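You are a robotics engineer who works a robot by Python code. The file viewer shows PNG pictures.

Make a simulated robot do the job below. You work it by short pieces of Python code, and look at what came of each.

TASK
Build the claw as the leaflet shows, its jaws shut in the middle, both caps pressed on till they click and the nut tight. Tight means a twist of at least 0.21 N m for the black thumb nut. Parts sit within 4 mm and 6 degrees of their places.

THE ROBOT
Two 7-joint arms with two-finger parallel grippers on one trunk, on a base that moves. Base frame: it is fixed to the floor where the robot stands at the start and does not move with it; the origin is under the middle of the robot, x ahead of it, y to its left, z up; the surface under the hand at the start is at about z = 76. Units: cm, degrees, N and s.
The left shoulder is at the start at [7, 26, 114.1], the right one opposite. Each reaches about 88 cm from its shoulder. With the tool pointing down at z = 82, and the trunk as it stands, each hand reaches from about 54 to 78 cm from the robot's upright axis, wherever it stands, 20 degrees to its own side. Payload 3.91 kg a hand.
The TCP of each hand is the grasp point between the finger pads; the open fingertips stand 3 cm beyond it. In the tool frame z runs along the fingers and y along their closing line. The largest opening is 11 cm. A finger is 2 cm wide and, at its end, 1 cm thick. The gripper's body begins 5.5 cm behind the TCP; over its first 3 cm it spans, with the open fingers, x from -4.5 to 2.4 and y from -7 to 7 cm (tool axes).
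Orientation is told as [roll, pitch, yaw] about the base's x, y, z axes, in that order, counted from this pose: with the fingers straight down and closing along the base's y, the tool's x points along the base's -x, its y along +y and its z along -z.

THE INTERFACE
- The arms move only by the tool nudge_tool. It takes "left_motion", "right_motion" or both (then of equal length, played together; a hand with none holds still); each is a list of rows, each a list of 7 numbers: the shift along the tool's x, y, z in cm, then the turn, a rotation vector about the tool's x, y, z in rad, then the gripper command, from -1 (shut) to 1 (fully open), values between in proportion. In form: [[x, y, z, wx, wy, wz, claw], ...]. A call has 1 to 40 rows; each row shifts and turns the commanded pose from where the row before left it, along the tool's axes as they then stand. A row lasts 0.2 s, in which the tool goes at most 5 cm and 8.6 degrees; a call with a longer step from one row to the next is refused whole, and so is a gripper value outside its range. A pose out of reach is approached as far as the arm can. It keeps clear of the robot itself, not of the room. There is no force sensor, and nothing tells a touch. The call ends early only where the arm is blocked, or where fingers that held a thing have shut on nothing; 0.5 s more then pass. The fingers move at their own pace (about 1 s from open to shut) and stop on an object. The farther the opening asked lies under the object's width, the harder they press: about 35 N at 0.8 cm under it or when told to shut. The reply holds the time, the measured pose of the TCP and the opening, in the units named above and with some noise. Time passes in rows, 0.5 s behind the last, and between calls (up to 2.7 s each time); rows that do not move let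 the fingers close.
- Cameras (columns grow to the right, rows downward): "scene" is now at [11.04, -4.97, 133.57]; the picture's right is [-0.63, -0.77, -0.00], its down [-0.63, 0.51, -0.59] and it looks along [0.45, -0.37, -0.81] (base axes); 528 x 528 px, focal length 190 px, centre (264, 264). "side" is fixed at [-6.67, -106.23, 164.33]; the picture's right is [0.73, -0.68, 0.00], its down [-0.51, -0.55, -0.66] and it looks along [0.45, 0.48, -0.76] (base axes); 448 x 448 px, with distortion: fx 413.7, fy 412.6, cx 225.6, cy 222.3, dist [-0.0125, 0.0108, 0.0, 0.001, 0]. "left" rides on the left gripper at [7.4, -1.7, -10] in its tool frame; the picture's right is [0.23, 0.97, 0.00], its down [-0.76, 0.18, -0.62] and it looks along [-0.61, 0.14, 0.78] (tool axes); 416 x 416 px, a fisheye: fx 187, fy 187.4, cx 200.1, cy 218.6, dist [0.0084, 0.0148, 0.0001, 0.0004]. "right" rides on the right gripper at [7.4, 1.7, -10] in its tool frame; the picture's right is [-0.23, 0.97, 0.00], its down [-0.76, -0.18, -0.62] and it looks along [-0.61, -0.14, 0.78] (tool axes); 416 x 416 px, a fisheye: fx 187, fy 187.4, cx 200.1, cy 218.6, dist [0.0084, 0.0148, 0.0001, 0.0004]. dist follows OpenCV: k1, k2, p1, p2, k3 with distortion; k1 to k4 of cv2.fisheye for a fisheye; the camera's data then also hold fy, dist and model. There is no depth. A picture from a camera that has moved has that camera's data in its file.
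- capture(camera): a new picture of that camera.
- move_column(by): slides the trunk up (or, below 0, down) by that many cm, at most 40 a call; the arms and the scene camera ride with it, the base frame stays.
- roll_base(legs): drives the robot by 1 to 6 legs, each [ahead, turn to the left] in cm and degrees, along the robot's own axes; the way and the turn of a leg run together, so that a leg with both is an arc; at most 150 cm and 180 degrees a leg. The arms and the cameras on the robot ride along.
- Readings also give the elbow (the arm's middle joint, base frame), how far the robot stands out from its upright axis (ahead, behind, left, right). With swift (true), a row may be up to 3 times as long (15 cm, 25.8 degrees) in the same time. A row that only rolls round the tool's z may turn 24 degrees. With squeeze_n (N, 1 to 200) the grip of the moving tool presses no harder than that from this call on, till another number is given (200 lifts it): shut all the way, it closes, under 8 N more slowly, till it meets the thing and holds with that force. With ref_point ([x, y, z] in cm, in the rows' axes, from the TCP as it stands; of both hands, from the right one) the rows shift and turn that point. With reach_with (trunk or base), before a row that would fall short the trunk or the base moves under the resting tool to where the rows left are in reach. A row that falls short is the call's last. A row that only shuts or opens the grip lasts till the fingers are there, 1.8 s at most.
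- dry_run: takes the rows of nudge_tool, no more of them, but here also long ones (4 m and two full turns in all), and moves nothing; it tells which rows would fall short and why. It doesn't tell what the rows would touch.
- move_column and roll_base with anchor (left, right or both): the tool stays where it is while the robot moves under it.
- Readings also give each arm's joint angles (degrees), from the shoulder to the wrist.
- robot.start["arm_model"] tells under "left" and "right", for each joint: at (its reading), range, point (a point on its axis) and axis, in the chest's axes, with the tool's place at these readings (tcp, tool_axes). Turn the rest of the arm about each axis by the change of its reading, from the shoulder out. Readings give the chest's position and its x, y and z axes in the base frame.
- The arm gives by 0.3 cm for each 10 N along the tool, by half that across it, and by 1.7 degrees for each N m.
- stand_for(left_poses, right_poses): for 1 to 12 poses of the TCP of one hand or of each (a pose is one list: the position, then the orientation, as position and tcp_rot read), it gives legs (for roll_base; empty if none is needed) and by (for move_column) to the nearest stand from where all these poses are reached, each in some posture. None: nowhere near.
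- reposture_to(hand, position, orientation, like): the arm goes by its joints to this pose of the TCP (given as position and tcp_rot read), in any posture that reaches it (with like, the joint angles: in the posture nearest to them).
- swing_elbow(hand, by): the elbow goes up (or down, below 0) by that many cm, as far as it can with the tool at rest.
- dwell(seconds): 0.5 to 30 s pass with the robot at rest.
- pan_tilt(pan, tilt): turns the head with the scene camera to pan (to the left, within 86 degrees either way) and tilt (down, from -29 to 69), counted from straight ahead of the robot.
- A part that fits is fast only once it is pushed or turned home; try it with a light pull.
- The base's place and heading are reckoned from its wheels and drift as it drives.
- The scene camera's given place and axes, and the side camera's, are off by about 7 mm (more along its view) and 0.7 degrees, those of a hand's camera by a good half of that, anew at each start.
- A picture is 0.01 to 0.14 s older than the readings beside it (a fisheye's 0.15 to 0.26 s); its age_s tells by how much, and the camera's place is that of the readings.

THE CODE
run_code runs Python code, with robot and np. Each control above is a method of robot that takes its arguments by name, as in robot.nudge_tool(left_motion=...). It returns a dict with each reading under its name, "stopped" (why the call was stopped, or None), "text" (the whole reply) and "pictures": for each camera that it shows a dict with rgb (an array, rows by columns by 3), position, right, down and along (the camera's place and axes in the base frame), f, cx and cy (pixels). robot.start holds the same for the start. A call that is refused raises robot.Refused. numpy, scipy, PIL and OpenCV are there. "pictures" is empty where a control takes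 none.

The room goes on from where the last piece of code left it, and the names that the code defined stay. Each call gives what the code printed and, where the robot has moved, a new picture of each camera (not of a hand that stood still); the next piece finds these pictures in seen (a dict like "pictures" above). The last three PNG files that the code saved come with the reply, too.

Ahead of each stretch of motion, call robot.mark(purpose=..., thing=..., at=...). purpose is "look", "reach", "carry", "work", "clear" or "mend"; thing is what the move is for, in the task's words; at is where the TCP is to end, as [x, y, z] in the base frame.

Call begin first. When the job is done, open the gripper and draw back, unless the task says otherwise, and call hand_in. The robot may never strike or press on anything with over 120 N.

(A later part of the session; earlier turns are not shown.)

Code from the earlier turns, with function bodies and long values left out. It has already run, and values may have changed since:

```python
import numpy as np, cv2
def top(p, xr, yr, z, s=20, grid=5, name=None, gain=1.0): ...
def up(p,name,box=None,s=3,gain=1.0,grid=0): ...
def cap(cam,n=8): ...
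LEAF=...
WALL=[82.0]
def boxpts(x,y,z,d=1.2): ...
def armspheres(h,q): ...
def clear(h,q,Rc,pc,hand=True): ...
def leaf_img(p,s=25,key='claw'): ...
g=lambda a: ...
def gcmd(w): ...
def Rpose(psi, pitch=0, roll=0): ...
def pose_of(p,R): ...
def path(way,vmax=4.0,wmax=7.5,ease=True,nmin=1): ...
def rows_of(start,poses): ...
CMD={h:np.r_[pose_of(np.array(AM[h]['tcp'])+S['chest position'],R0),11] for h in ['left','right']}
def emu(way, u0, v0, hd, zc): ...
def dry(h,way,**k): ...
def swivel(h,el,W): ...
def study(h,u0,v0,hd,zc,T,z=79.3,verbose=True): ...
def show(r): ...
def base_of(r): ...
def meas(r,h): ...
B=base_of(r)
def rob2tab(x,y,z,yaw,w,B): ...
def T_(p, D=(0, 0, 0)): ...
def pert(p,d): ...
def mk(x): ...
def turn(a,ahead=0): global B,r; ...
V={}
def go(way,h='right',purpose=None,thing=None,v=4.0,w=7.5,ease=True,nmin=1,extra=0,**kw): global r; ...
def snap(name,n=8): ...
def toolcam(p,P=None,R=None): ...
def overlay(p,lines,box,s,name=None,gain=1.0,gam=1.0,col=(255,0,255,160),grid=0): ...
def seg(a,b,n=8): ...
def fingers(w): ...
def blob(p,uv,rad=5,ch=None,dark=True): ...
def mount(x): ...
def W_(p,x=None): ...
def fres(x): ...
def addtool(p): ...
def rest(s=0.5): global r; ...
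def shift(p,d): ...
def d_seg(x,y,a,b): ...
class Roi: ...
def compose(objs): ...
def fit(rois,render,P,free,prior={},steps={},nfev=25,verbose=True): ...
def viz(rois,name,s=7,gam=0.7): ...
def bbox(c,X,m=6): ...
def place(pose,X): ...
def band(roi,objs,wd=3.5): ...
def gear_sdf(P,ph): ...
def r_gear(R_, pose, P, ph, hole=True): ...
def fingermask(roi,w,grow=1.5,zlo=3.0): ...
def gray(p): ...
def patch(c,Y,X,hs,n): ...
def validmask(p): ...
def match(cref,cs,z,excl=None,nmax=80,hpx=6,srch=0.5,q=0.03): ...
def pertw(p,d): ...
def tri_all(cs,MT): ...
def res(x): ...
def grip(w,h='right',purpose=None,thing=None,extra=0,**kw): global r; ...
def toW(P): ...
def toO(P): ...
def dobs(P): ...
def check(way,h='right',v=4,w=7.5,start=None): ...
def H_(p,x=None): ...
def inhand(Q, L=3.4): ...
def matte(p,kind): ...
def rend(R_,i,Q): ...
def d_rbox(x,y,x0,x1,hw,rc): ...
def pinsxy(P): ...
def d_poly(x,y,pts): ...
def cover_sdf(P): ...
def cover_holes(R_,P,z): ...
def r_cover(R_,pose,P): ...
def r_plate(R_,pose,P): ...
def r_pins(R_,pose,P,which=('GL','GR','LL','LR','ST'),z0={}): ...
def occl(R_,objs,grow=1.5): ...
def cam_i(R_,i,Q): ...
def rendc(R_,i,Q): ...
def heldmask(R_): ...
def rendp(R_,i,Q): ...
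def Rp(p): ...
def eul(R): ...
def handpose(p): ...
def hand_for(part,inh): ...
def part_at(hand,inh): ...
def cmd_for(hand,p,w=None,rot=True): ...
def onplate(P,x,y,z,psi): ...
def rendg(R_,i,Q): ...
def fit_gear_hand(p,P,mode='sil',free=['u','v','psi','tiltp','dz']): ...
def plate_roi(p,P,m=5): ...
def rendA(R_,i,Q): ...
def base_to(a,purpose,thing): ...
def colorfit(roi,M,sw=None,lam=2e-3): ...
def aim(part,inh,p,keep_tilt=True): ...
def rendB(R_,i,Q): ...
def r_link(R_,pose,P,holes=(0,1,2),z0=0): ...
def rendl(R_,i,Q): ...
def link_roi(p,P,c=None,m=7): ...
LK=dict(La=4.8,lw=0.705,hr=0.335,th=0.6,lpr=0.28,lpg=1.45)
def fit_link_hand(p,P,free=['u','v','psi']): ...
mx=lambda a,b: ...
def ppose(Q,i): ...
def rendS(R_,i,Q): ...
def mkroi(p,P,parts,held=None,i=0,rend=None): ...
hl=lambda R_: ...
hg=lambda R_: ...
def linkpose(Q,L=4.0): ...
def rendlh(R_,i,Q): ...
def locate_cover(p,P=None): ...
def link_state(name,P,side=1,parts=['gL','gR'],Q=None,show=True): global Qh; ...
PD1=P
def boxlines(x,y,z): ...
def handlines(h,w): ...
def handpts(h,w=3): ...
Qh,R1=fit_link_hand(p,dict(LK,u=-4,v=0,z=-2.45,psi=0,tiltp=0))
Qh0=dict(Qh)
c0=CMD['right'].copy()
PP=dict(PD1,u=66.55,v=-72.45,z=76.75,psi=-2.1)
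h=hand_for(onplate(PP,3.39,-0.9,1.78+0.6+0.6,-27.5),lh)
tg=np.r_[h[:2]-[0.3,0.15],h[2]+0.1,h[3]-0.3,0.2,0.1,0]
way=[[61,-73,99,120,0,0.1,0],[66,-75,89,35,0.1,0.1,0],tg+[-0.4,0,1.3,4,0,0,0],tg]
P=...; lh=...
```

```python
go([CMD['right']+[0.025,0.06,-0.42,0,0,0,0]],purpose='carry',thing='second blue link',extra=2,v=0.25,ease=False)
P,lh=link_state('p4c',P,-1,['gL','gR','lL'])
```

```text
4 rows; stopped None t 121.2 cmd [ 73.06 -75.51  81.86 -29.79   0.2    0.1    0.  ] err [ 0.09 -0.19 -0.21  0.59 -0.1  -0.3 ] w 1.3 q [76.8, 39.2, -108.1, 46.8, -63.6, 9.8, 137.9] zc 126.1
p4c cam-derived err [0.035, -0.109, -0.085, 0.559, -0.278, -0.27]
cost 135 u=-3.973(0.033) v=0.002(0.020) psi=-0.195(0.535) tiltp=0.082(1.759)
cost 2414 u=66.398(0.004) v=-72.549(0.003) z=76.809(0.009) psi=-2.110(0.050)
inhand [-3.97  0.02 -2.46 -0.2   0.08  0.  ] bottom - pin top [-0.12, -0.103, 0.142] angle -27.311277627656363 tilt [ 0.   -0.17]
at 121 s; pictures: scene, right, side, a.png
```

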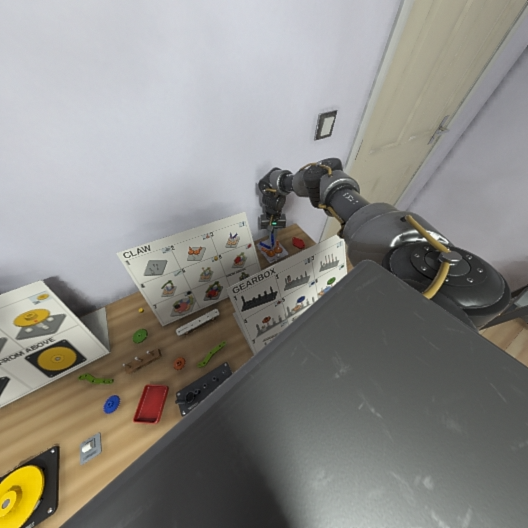

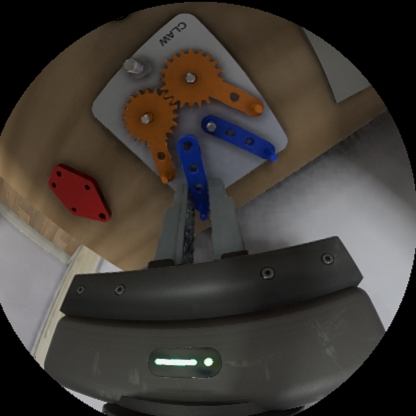

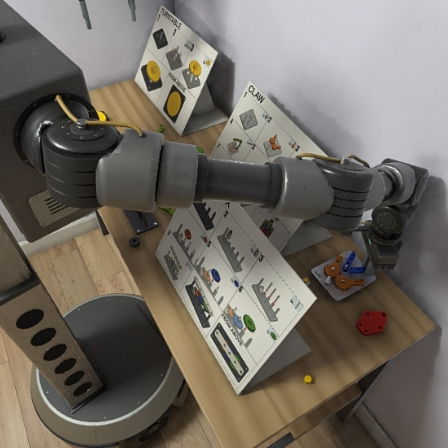

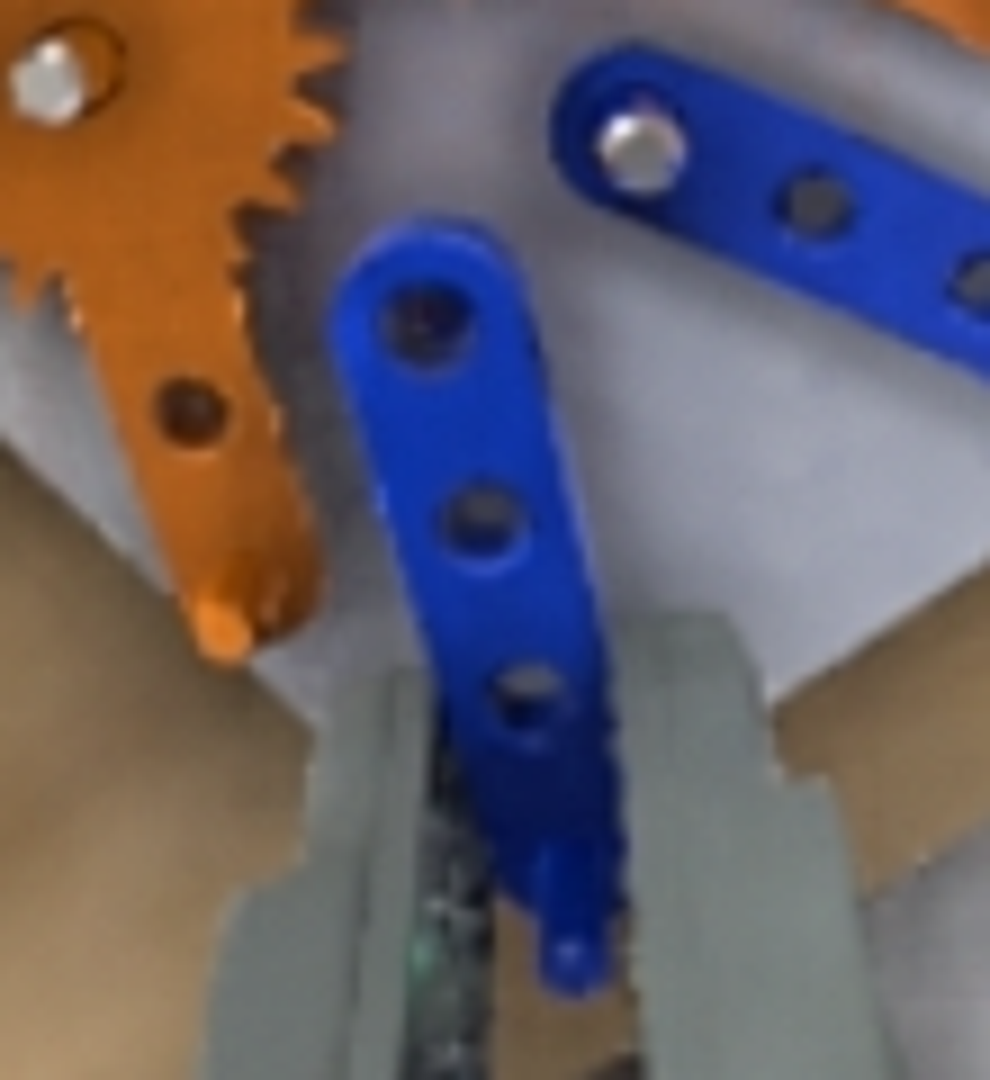

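```python
go([CMD['right']+[0.125,0.10,-0.08,0,0,0,0]],purpose='carry',thing='second blue link',extra=2,v=0.25,ease=False)
P,lh=link_state('p4d',P,-1,['gL','gR','lL'])
```

```text
3 rows; stopped None t 121.9 cmd [ 73.19 -75.41  81.78 -29.79   0.2    0.1    0.  ] err [ 0.02 -0.19 -0.21  0.59  0.   -0.4 ] w 1.3 q [76.7, 39.0, -108.1, 46.7, -63.5, 9.7, 138.0] zc 126.09
p4d cam-derived err [-0.035, -0.038, -0.133, 0.551, -0.19, -0.294]
cost 135 u=-3.970(0.036) v=0.000(0.021) psi=-0.243(0.560) tiltp=0.164(1.879)
cost 2557 u=66.397(0.004) v=-72.484(0.003) z=76.768(0.009) psi=-2.177(0.051)
inhand [-3.97  0.02 -2.46 -0.24  0.16  0.  ] bottom - pin top [-0.055, 0.003, 0.043] angle -27.30000451887498 tilt [ 0.18 -0.19]
at 122 s; pictures: scene, side, a.png
```

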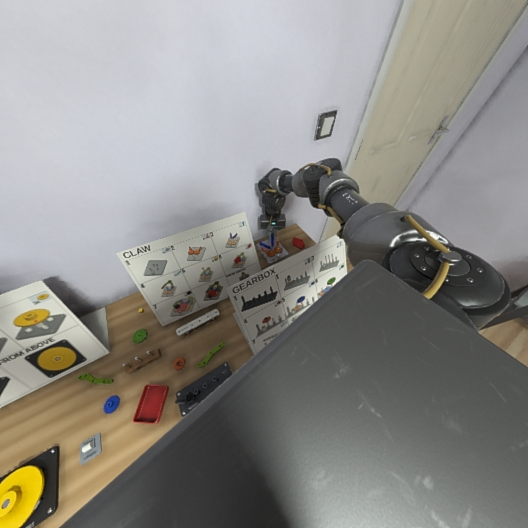

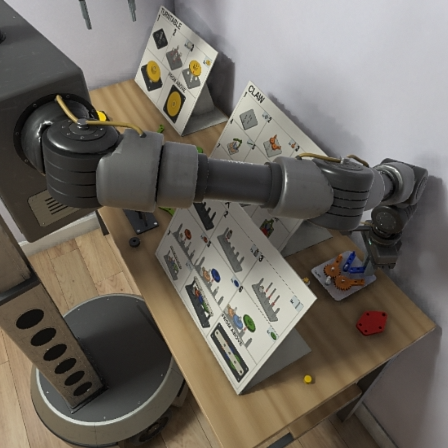

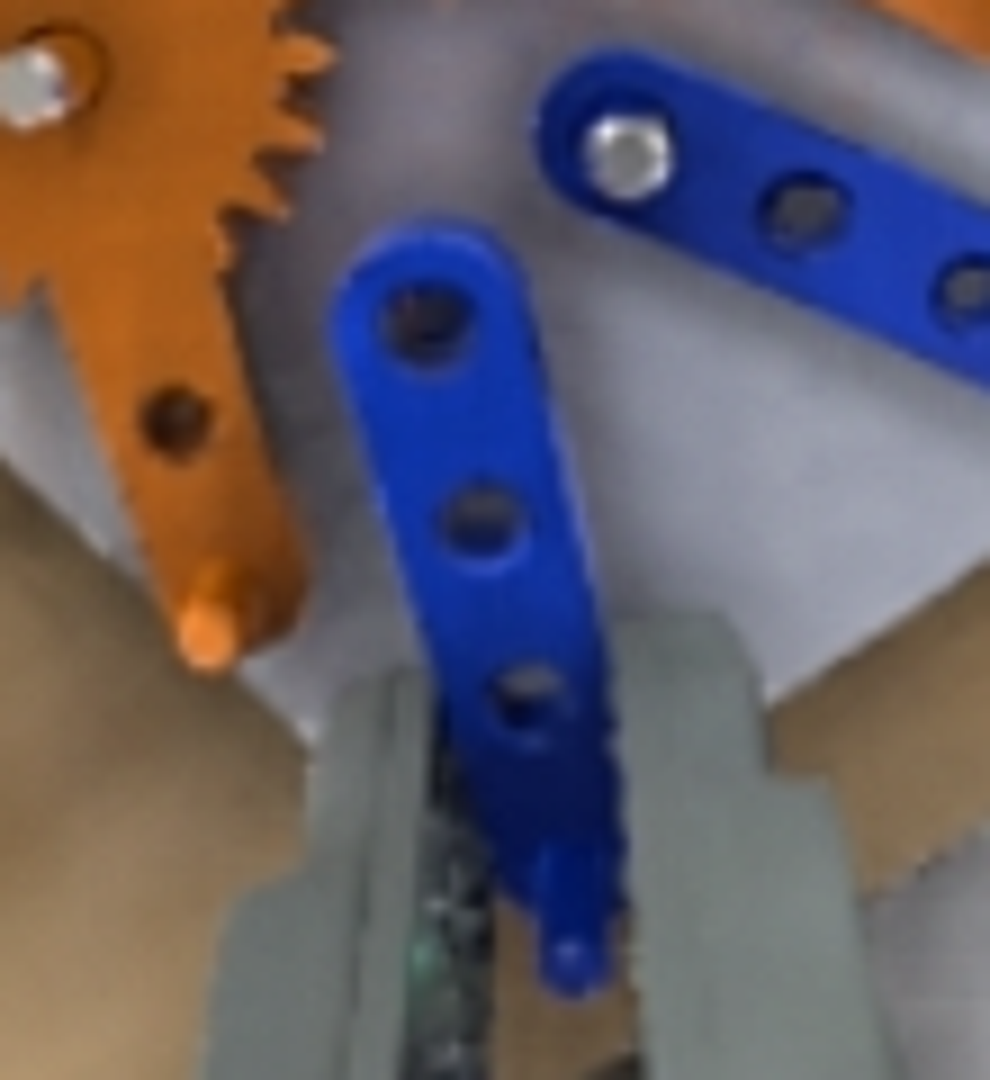

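```python
c0=CMD['right'].copy()
go([c0+[0.07,0,-0.06,0,0,0,0],c0+[0.085,0,-0.36,0,0,0,0]],purpose='carry',thing='second blue link',extra=2,v=0.12,ease=False)
P,lh=link_state('p4e',P,-1,['gL','gR','lL'])
```

```text
6 rows; stopped None t 123.2 cmd [ 73.27 -75.41  81.42 -29.79   0.2    0.1    0.  ] err [-0.   -0.11 -0.22  0.49 -0.3  -0.4 ] w 1.3 q [76.2, 38.1, -108.4, 44.8, -63.2, 10.5, 137.3] zc 126.09
p4e cam-derived err [-0.132, -0.101, -0.236, 0.485, -0.255, -0.458]
cost 136 u=-3.972(0.044) v=0.002(0.025) psi=-0.132(0.635) tiltp=0.340(2.208)
cost 2514 u=66.276(0.004) v=-72.554(0.003) z=76.697(0.008) psi=-2.245(0.050)
inhand [-3.97  0.01 -2.47 -0.13  0.34  0.  ] bottom - pin top [0.046, 0.009, -0.357] angle -27.185969254434053 tilt [ 0.29 -0.36]
at 123 s; pictures: scene, right, side, a.png
```

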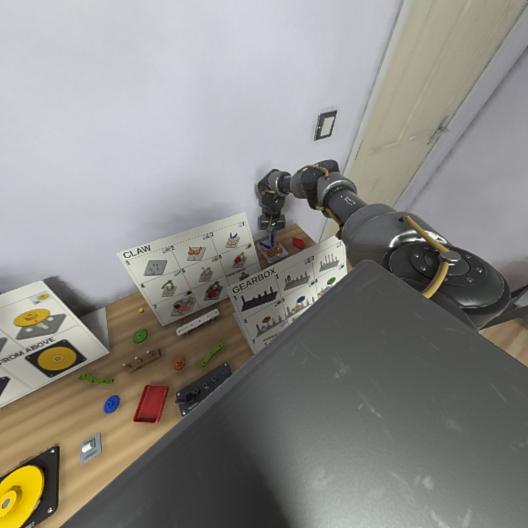

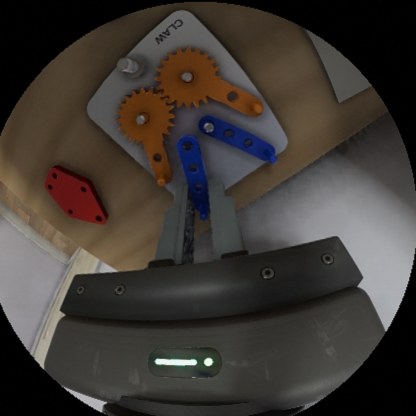

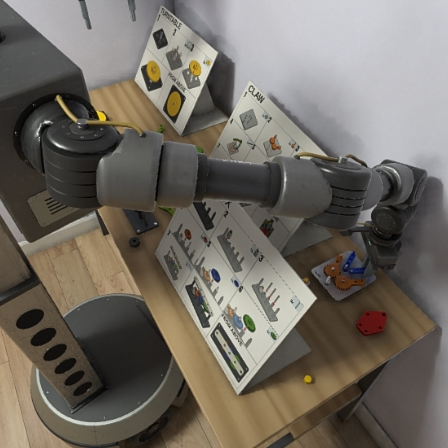

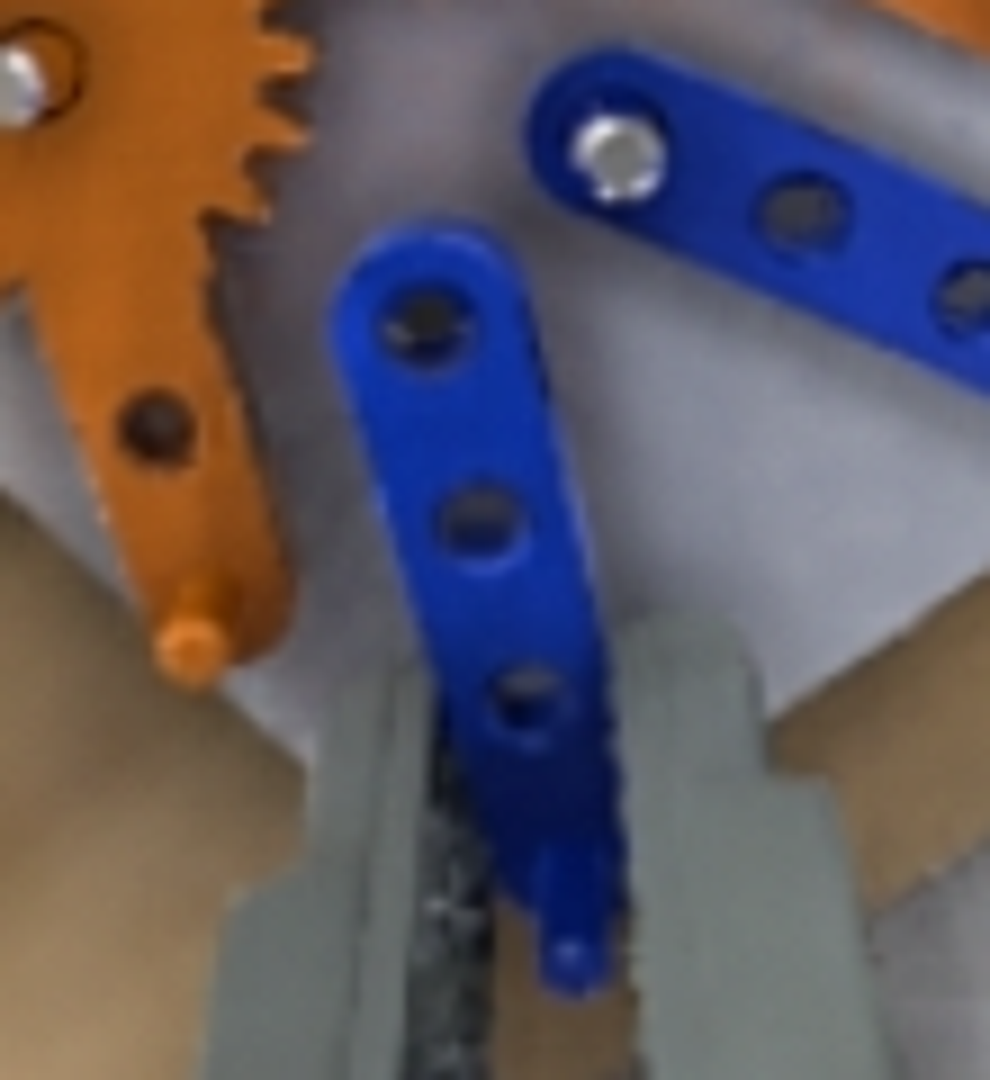

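```python
go([CMD['right']+[-0.02,-0.015,-1.34,-0.1,0,0,0]],purpose='carry',thing='second blue link',v=0.6)
grip(1.72,purpose='clear',thing='second blue link',extra=1)
p=snap('p4f',4)
P=dict(P,lRx=0,lRy=0,lRz=0.6,psilR=-27.3,lLz=0.6)
R_=mkroi(p,P,['gL','gR','lL','lR']); P=fit([R_],rendS,P,['u','v','z','psi']); P=fit([R_],rendS,P,['u','v','z','psi','psiL','psiR','lLx','lLy','psilL','lRx','lRy','lRz','psilR']); viz([R_],'a.png',5); PD3=P
JW=dict(jA=1.5,jC=3.574,jDx=6.85,jDy=1.37,jEx=8.37,jEy=0.87,jw=0.72,jh=0.35,th=0.6)
def jaw_pts(P,s): return [(-P['jA'],0),(0,0),(P['jC'],0),(P['jDx'],s*P['jDy']),(P['jEx'],s*P['jEy'])]   # s=+1 right jaw, -1 left jaw; origin at hole B
def r_jaw(R_,pose,P,s,holes=(0,1,2,3,4)):
    R_.local(pose); q=jaw_pts(P,s)
    S_,T=R_.prism(lambda x,y:np.min([d_seg(x,y,q[0],q[2]),d_seg(x,y,q[2],q[3]),d_seg(x,y,q[3],q[4])],0)-P['jw'],-P['th'],0,3)
    return [[S_,T,np.max([R_.disc(q[k],P['jh'],0) for k in holes],0),np.max([R_.disc(q[k],P['jh'],-P['th']) for k in holes],0)]]
def jaw_roi(p,pose,s,c=None,m=7): return Roi(p,bbox(c or W_(p),place(pose,[[x+a,y+b,z] for x,y in jaw_pts(JW,s) for a in(-.75,.75) for b in(-.75,.75) for z in(0,-.6)]),m))
def rendj(R_,i,Q): R_.setcam(W_(R_.p)); s='' if i==0 else str(i); return r_jaw(R_,(Q['u'+s],Q['v'+s],Q['z'+s],Q['psi'+s]),Q,R_.s)
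P=dict(JW,u=50.85,v=3.2,z=76.7,psi=58,u1=50.9,v1=3.05,z1=76.6,psi1=58,u2=51.6,v2=2.65,z2=76.6,psi2=58); rois=[]
for i,k in enumerate(['g2b','g2a','g1a']):
    s='' if i==0 else str(i); R_=jaw_roi(V[k],(P['u'+s],P['v'+s],76.6,58),-1); R_.s=-1; R_.w=band(R_,rendj(R_,i,P),5); rois.append(R_)
fr=[a+s for s in['','1','2'] for a in['u','v','psi']]
P=fit(rois,rendj,P,fr); P=fit(rois,rendj,P,fr+list(JW)); viz(rois,'b.png',9); PJ=P
```

```text
4 rows; stopped None t 124.4 cmd [ 73.25 -75.43  80.08 -29.89   0.2    0.1    0.  ] err [ 0.15 -0.19 -0.2   0.19 -0.5  -0.4 ] w 1.3 q [74.6, 36.8, -108.6, 41.8, -62.1, 11.4, 136.6] zc 126.09
grip 1.71 None 125.2 [ 0.19 -0.17 -0.23  0.19 -0.4  -0.4 ]
p4f cam-derived err [0.058, -0.11, -0.228, 0.284, -0.26, -0.424]
cost 3476 u=66.432(0.003) v=-72.599(0.003) z=76.725(0.007) psi=-2.213(0.042)
cost 3377 u=66.429(0.004) v=-72.599(0.003) z=76.717(0.007) psi=-2.192(0.058) psiL=26.764(0.145) psiR=-27.841(0.136) lLx=0.108(0.017) lLy=0.005(0.020) psilL=27.653(0.326) lRx=0.050(0.035) lRy=0.011(0.041) lRz=0.677(0.096) psilR=-27.719(0.394)
cost 2201 u=50.857(0.009) v=3.110(0.008) psi=58.268(0.100) u1=50.976(0.029) v1=2.982(0.027) psi1=58.652(0.349) u2=51.356(0.032) v2=2.789(0.027) psi2=57.826(0.357)
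cost 2090 u=50.876(0.013) v=3.161(0.017) psi=57.742(0.217) u1=50.997(0.031) v1=3.004(0.029) psi1=58.334(0.384) u2=51.389(0.034) v2=2.820(0.028) psi2=57.511(0.380) jA=1.612(0.025) jC=3.554(0.024) jDx=6.794(0.023) jDy=1.303(0.024) jEx=8.331(0.021) jEy=0.808(0.027) jw=0.715(0.007) jh=0.332(0.006) th=0.694(0.044)
at 125 s; pictures: scene, right, side, a.png
```

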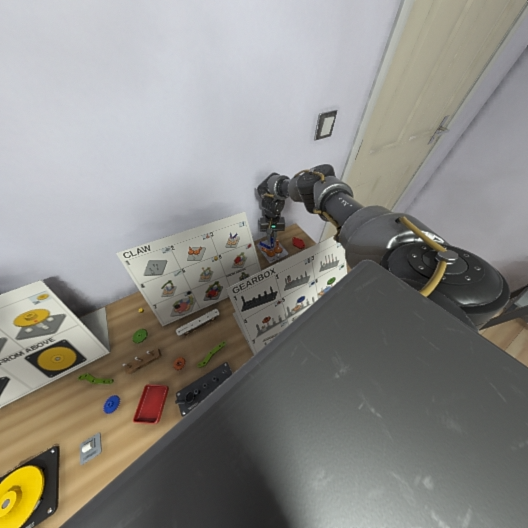

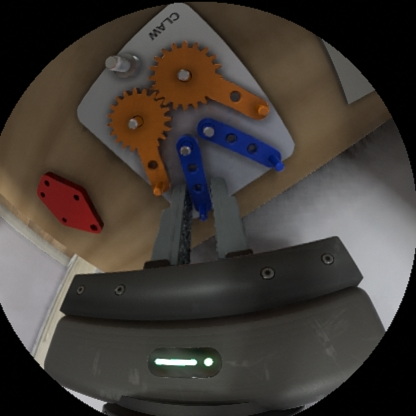

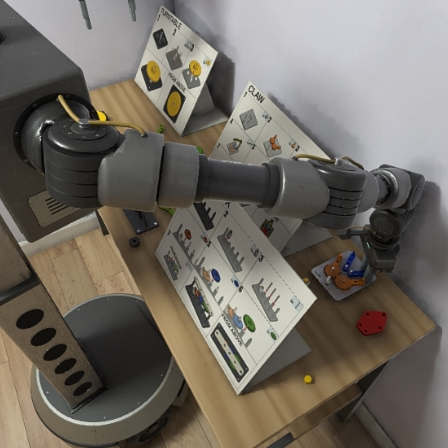

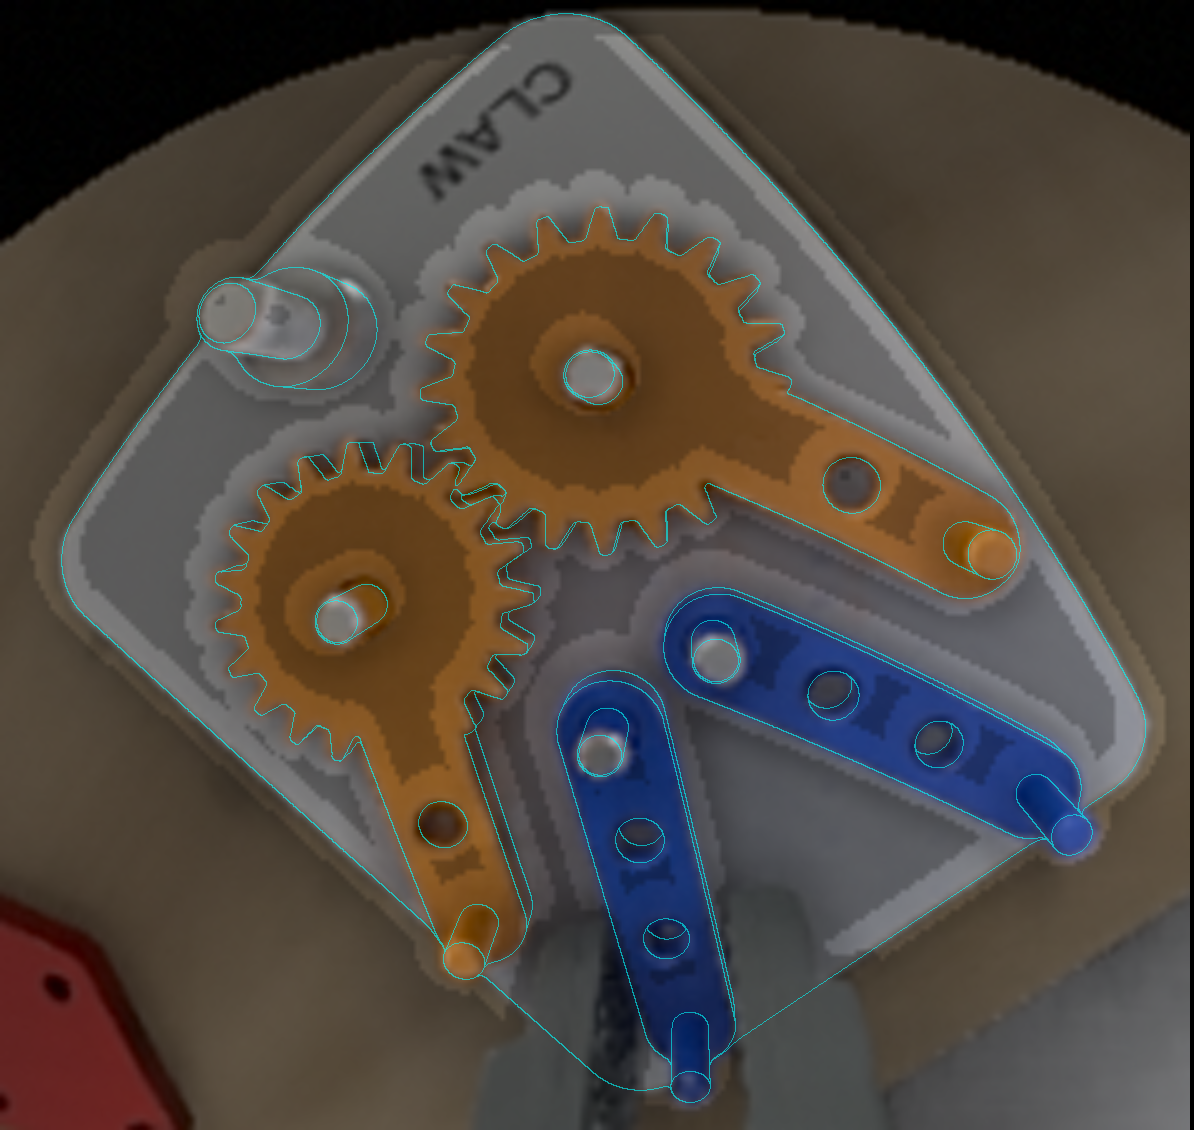

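```python
JW.update(jA=1.61,jC=3.574,jDx=6.83,jDy=1.31,jEx=8.37,jEy=0.812,jw=0.71,jh=0.335)
c0=CMD['right'].copy()
way=[c0+[0,0,2.8,0,0,0,0],[70.5,-75,88,-22,0.1,0.1,2.2],[63,-68,103.5,8,0.1,0.1,3.2],[61,-55,108.7,30,0.1,0.1,3.2]]
for hd in [46,51,56]: study('right',B[0],B[1],hd,126.1,dict(J1=(51.85,4.6,58)),80)
if check(way):
    go(way,purpose='clear',thing='second blue link')
    base_to(42,'reach','green jaw')
    p=snap('j1a',4); top(W_(p),(38,64),(-36,14),76.6,26,2,'b.png')
```

```text
J1 sw[-94,-26] m19 [  77.   -4. -113.   53.  -65.    3.  138.] elbow [ 54. -17. 117.] arm 12.7 turn hand 5.5 turn
J1 sw[-87,-27] m24 [  81.    3. -120.   65.  -59.    4.  148.] elbow [ 57. -15. 119.] arm 12.7 turn hand 5.5 turn
J1 sw[-86,-28] m22 [  80.   12. -115.   72.  -61.   -2.  150.] elbow [ 59. -15. 118.] arm 12.7 turn hand 5.5 turn
arm (np.float64(1.7), 'wall', [73.0, -75.0, 81.0]) hand (np.float64(2.0), 'wall', [73.0, -75.0, 81.0]) q [ 118.   38. -115.  112.  -75.   18.  139.] (11, 'every row is in reach')
12 rows; stopped None t 128.1 cmd [ 61.  -55.  108.7  30.    0.1   0.1   3.2] err [ 0.22 -0.14 -0.12  0.   -0.6   0.2 ] w 3.0 q [121.0, 36.2, -120.7, 112.1, -70.4, 19.1, 139.4] zc 126.14
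stopped None t 130.7
left [  9.12  21.15 118.21 125.     0.2   -0.1 ] w 11.0 q [144.6, 47.0, -129.1, 123.3, -75.0, 31.0, -127.1] el [-16.  19. 147.]
right [ 61.9  -13.84 108.35  73.6   -0.3    0.4 ] w 3.0 q [121.0, 36.3, -120.6, 112.2, -70.4, 19.1, 138.9] el [ 67. -36. 141.]
base [  9.02 -33.73] 50.3 chest z 126.14
cmd [ 61.83 -13.66 108.7   73.3    0.1    0.1    3.2 ]
j1a cam-derived err [0.098, -0.353, -0.236, 0.193, -0.475, 0.208]
at 131 s; pictures: scene, right, left, side, b.png
```

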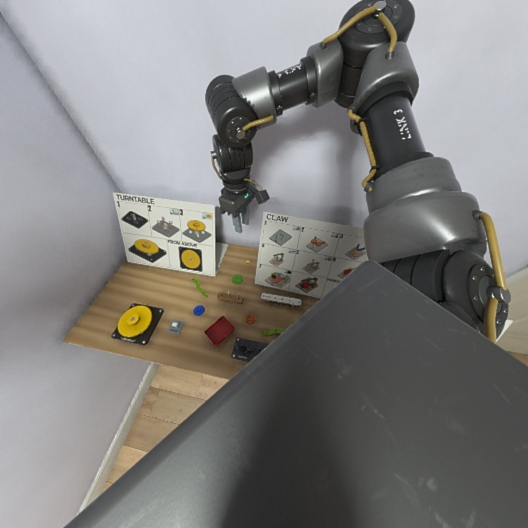

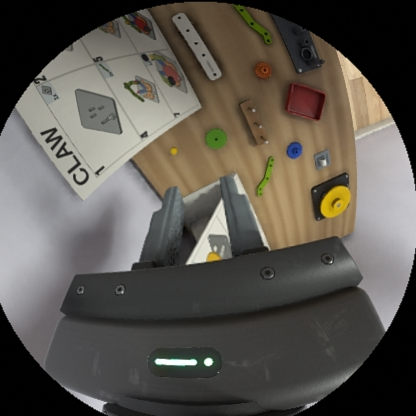

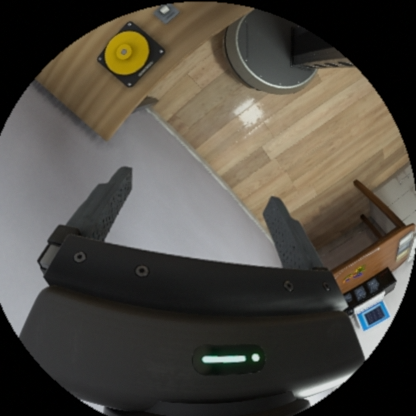

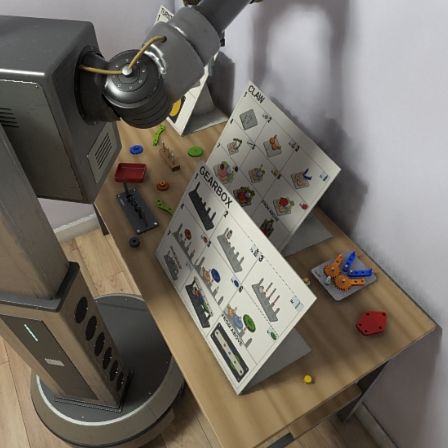

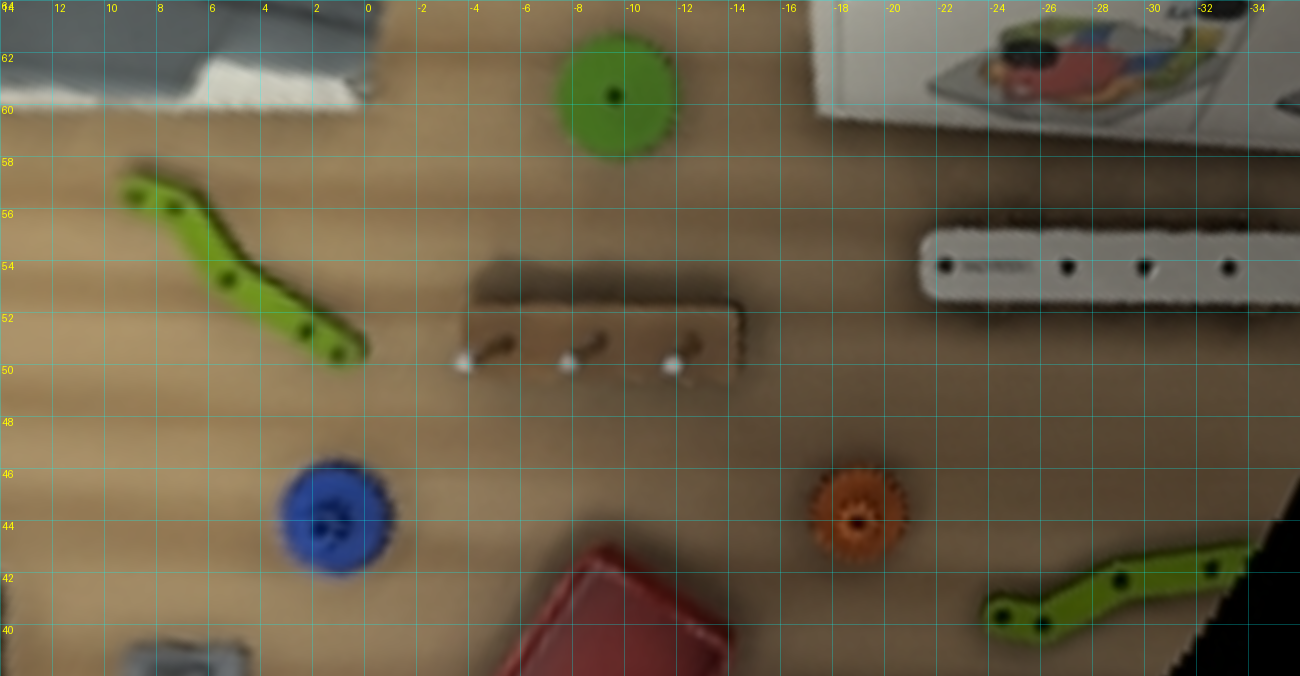

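```python
import inspect
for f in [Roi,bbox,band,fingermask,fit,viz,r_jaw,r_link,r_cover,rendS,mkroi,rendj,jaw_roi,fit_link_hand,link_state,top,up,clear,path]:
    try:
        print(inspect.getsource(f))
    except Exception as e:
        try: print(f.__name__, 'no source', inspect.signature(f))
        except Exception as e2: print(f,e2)
from PIL import Image
Image.fromarray(V['j1a']['rgb'].astype(np.uint8)).resize((832,832),Image.LANCZOS).save('a.png')
```

```text
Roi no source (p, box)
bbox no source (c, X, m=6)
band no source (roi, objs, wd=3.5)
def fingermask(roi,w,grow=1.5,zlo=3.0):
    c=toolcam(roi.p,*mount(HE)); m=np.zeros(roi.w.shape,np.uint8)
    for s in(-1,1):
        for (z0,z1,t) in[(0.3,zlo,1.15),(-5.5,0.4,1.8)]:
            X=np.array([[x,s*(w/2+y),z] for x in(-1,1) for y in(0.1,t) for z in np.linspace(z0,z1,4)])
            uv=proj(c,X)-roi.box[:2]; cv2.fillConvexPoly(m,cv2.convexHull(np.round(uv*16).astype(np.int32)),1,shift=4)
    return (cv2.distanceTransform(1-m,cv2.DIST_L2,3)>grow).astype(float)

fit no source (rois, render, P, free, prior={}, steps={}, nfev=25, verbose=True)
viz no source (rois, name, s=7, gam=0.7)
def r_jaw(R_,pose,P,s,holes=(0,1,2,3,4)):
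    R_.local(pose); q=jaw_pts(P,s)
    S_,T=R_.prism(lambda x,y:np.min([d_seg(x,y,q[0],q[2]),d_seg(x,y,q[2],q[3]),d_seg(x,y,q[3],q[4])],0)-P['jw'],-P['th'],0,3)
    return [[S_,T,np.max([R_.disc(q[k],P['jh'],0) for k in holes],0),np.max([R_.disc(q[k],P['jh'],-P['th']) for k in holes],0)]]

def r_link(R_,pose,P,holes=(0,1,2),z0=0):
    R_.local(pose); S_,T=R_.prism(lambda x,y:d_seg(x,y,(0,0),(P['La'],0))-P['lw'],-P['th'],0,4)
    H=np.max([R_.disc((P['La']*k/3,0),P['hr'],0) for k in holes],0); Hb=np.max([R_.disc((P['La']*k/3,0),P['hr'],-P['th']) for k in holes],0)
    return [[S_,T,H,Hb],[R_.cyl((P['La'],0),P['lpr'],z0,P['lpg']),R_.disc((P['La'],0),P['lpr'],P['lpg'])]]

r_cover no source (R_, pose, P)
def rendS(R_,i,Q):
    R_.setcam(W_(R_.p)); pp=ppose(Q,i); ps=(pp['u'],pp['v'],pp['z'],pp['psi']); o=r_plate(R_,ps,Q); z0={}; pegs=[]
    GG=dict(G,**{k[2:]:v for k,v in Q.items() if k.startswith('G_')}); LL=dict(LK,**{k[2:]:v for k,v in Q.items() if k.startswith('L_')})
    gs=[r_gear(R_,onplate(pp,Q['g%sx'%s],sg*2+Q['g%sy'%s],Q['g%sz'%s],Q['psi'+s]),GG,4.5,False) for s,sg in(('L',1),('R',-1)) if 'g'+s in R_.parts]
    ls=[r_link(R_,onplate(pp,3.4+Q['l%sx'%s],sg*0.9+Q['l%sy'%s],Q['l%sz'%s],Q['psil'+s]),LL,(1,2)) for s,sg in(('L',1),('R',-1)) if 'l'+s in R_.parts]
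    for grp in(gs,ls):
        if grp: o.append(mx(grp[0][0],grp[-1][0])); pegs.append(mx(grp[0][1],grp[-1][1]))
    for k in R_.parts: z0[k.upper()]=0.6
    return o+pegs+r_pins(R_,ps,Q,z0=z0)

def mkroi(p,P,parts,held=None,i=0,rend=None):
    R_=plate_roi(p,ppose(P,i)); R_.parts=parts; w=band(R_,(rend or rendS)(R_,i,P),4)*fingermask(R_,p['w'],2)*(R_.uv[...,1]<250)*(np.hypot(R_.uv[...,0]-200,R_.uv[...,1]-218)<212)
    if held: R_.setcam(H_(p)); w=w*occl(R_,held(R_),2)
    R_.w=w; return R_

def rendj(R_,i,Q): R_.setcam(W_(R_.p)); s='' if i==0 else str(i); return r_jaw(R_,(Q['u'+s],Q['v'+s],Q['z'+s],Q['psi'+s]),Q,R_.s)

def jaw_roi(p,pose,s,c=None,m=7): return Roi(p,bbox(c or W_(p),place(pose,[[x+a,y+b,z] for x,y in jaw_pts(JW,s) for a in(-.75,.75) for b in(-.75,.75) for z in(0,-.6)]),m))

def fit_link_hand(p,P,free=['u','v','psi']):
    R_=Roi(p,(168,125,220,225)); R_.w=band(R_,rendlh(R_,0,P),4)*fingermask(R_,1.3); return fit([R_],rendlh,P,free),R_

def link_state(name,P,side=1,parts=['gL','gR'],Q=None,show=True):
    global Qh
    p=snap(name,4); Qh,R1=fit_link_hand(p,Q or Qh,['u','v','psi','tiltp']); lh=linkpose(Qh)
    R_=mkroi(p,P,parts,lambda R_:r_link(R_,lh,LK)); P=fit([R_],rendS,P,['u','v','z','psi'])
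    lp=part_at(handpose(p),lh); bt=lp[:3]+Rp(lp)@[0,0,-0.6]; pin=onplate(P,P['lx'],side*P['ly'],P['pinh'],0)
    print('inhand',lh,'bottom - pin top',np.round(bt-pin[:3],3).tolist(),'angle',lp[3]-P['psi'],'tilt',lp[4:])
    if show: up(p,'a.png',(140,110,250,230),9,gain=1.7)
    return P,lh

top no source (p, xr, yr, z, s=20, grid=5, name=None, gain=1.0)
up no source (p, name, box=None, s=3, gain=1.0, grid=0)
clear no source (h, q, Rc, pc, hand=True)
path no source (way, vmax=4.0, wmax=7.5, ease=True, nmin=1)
at 131 s; pictures: a.png
```

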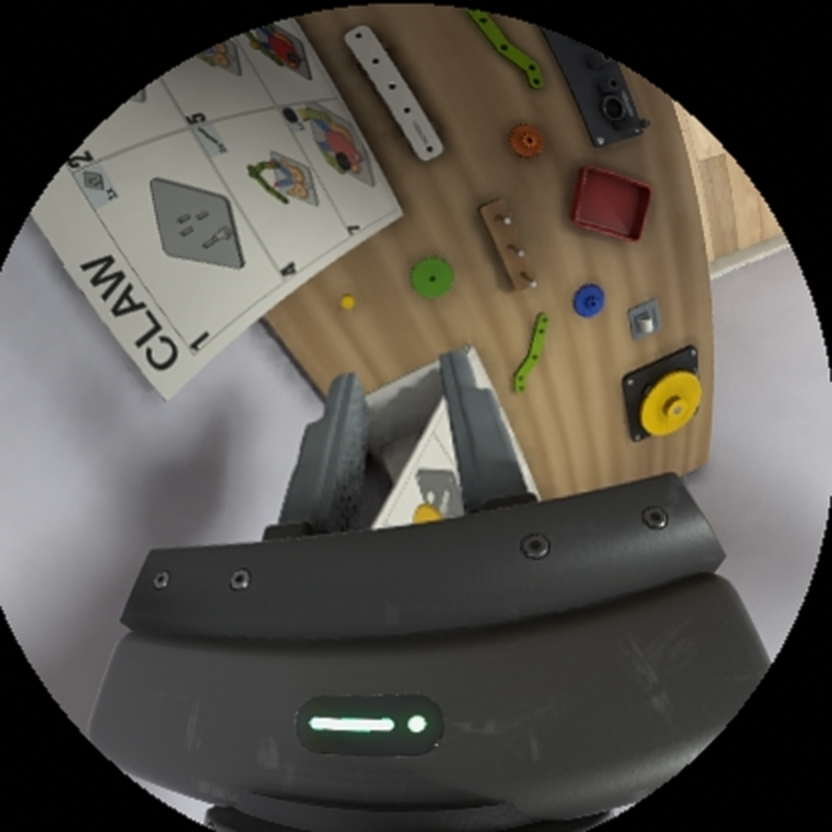

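```python
p=V['j1a']; top(W_(p),(38,66),(-10,18),76.6,30,2,'a.png',1.3)
print(jaw_pts(JW,-1)); print(list(V.keys()))
s=cap('scene',4); up(s,'b.png',None,2)
s=cap('side',4); up(s,'c.png',None,2)
print(LEAF, WALL)
```

```text
[(-1.61, 0), (0, 0), (3.574, 0), (6.83, -1.31), (8.37, -0.812)]
['g1a', 'g1b', 'g1c', 'g1c2', 'g1c3', 'g1c4', 'g1d', 'g1e', 'g1f', 'g1g', 'p1a', 'p1b', 'p1c', 'p1d', 'p1e', 'g2a', 'g2b', 'g2c', 'g2d', 'g2e', 'p2a', 'p2b', 'p2c', 'p2d', 'p2e', 'l2a', 'l2b', 'p3a', 'p3b', 'p3c', 'p3d', 'p3e', 'l1a', 'l1b', 'l1c', 'p4a', 'p4b', 'p4c', 'p4d', 'p4e', 'p4f', 'j1a']
{'gear': array([[ 31. , -41.4,  76. ],
       [ 30. , -83.4,  76. ],
       [ 46.2, -41.7, 102.2]]), 'claw': array([[ 59.7 , -17.6 ,  76.  ],
       [ 56.05, -59.8 ,  76.  ],
       [ 75.  , -18.9 , 102.2 ]]), 'turn': array([[ 61.1,  42. ,  76. ],
       [ 60.3,   0. ,  76. ],
       [ 76.4,  41.6, 102.2]])} [80.6]
at 131 s; pictures: a.png, b.png, c.png
```

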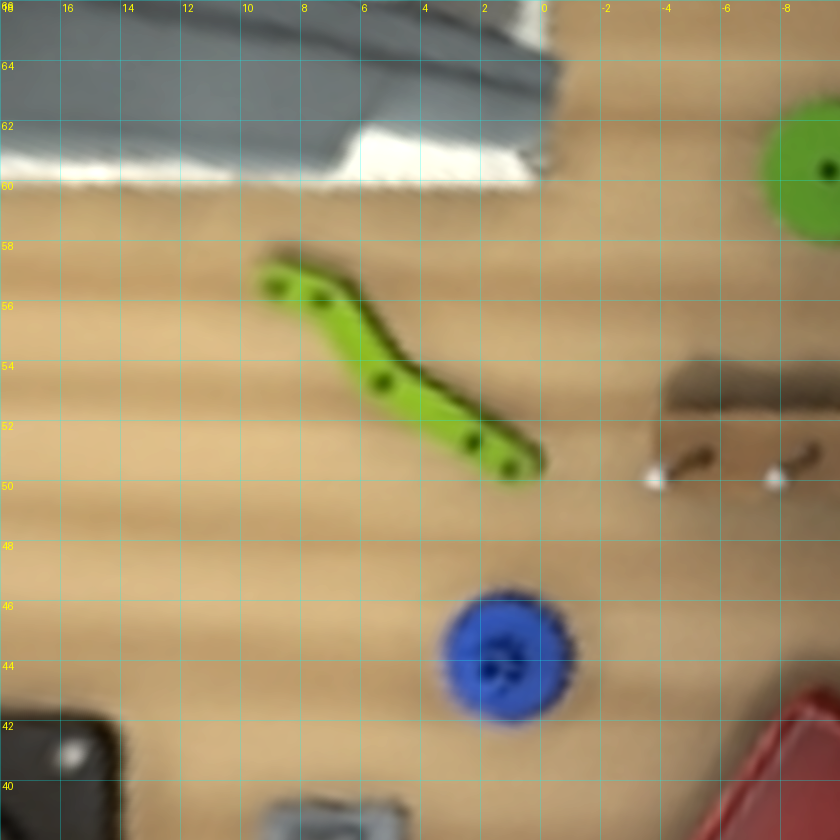

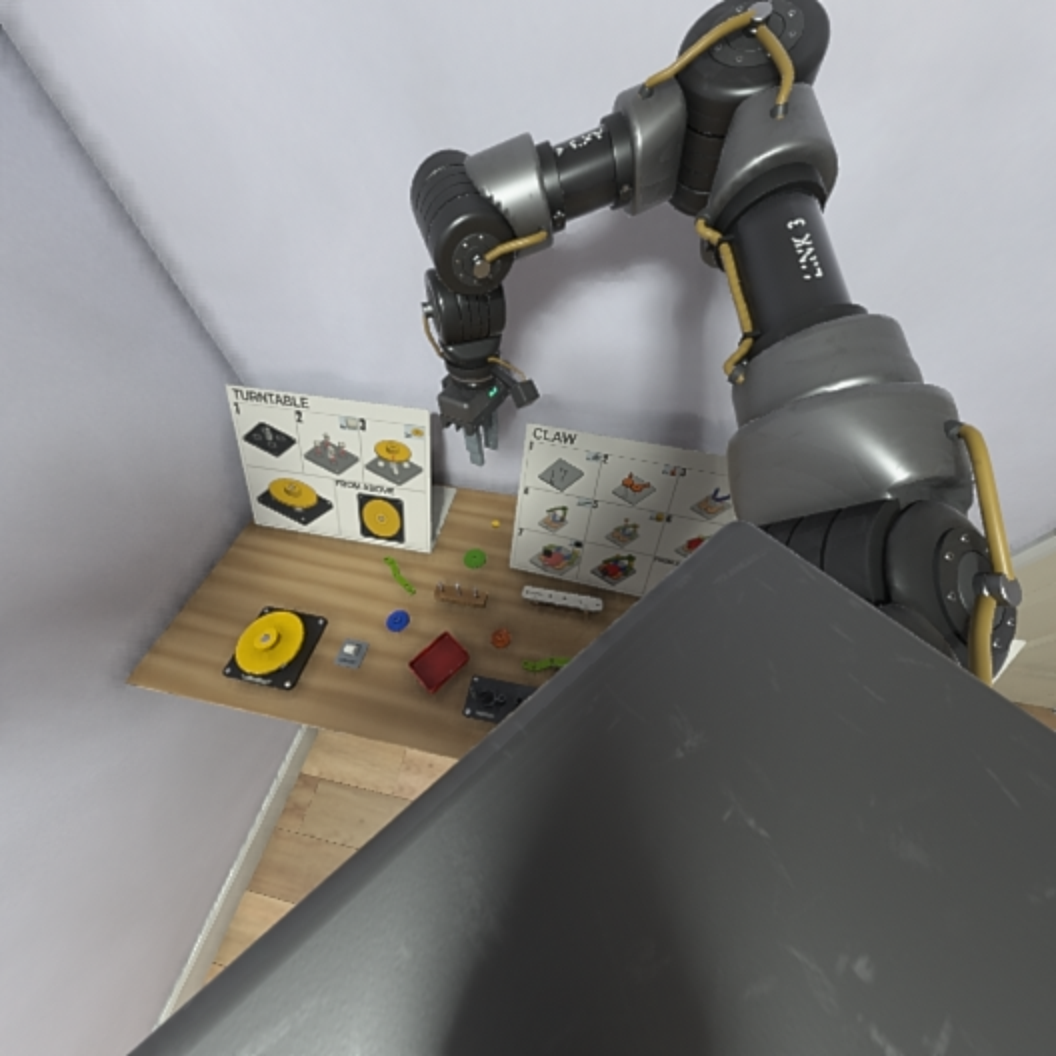

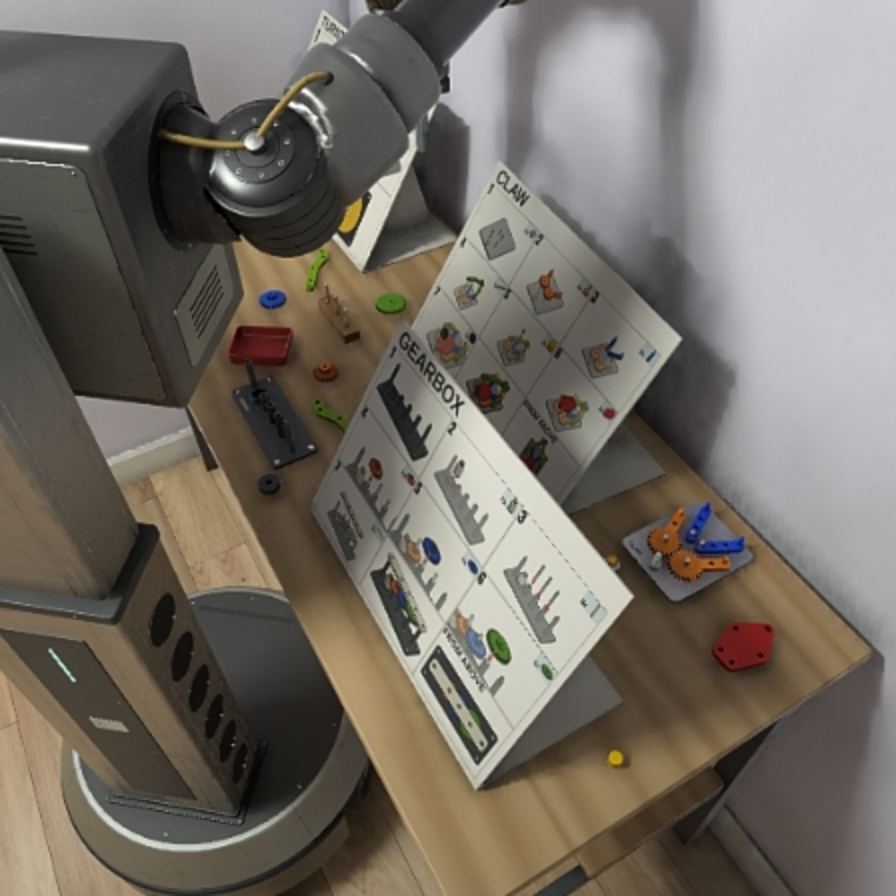

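```python
way=[[53.5,0.5,97,62,0.1,0.1,3.2],[52.15,4.0,82.5,57,0.1,0.1,3.2]]
if check(way):
    go(way,purpose='reach',thing='green jaw',extra=2); p=snap('j1b',6); up(p,'a.png',(100,60,300,260),5,gain=1.4)
```

```text
arm (np.float64(7.5), 'wall', [61.0, -13.0, 108.0]) hand (np.float64(6.2), 'turn', [52.0, 4.0, 82.0]) q [  86.    3. -125.   70.  -55.    8.  154.] (9, 'every row is in reach')
13 rows; stopped None t 134.2 cmd [52.15  4.   82.5  57.    0.1   0.1   3.2 ] err [-0.04 -0.34 -0.37  0.1  -0.7   0.3 ] w 3.0 q [84.5, 3.5, -121.5, 69.1, -58.0, 6.3, 151.7] zc 126.17
j1b cam-derived err [-0.269, -0.469, -0.297, 0.103, -0.605, 0.39]
at 134 s; pictures: scene, right, side, a.png
```

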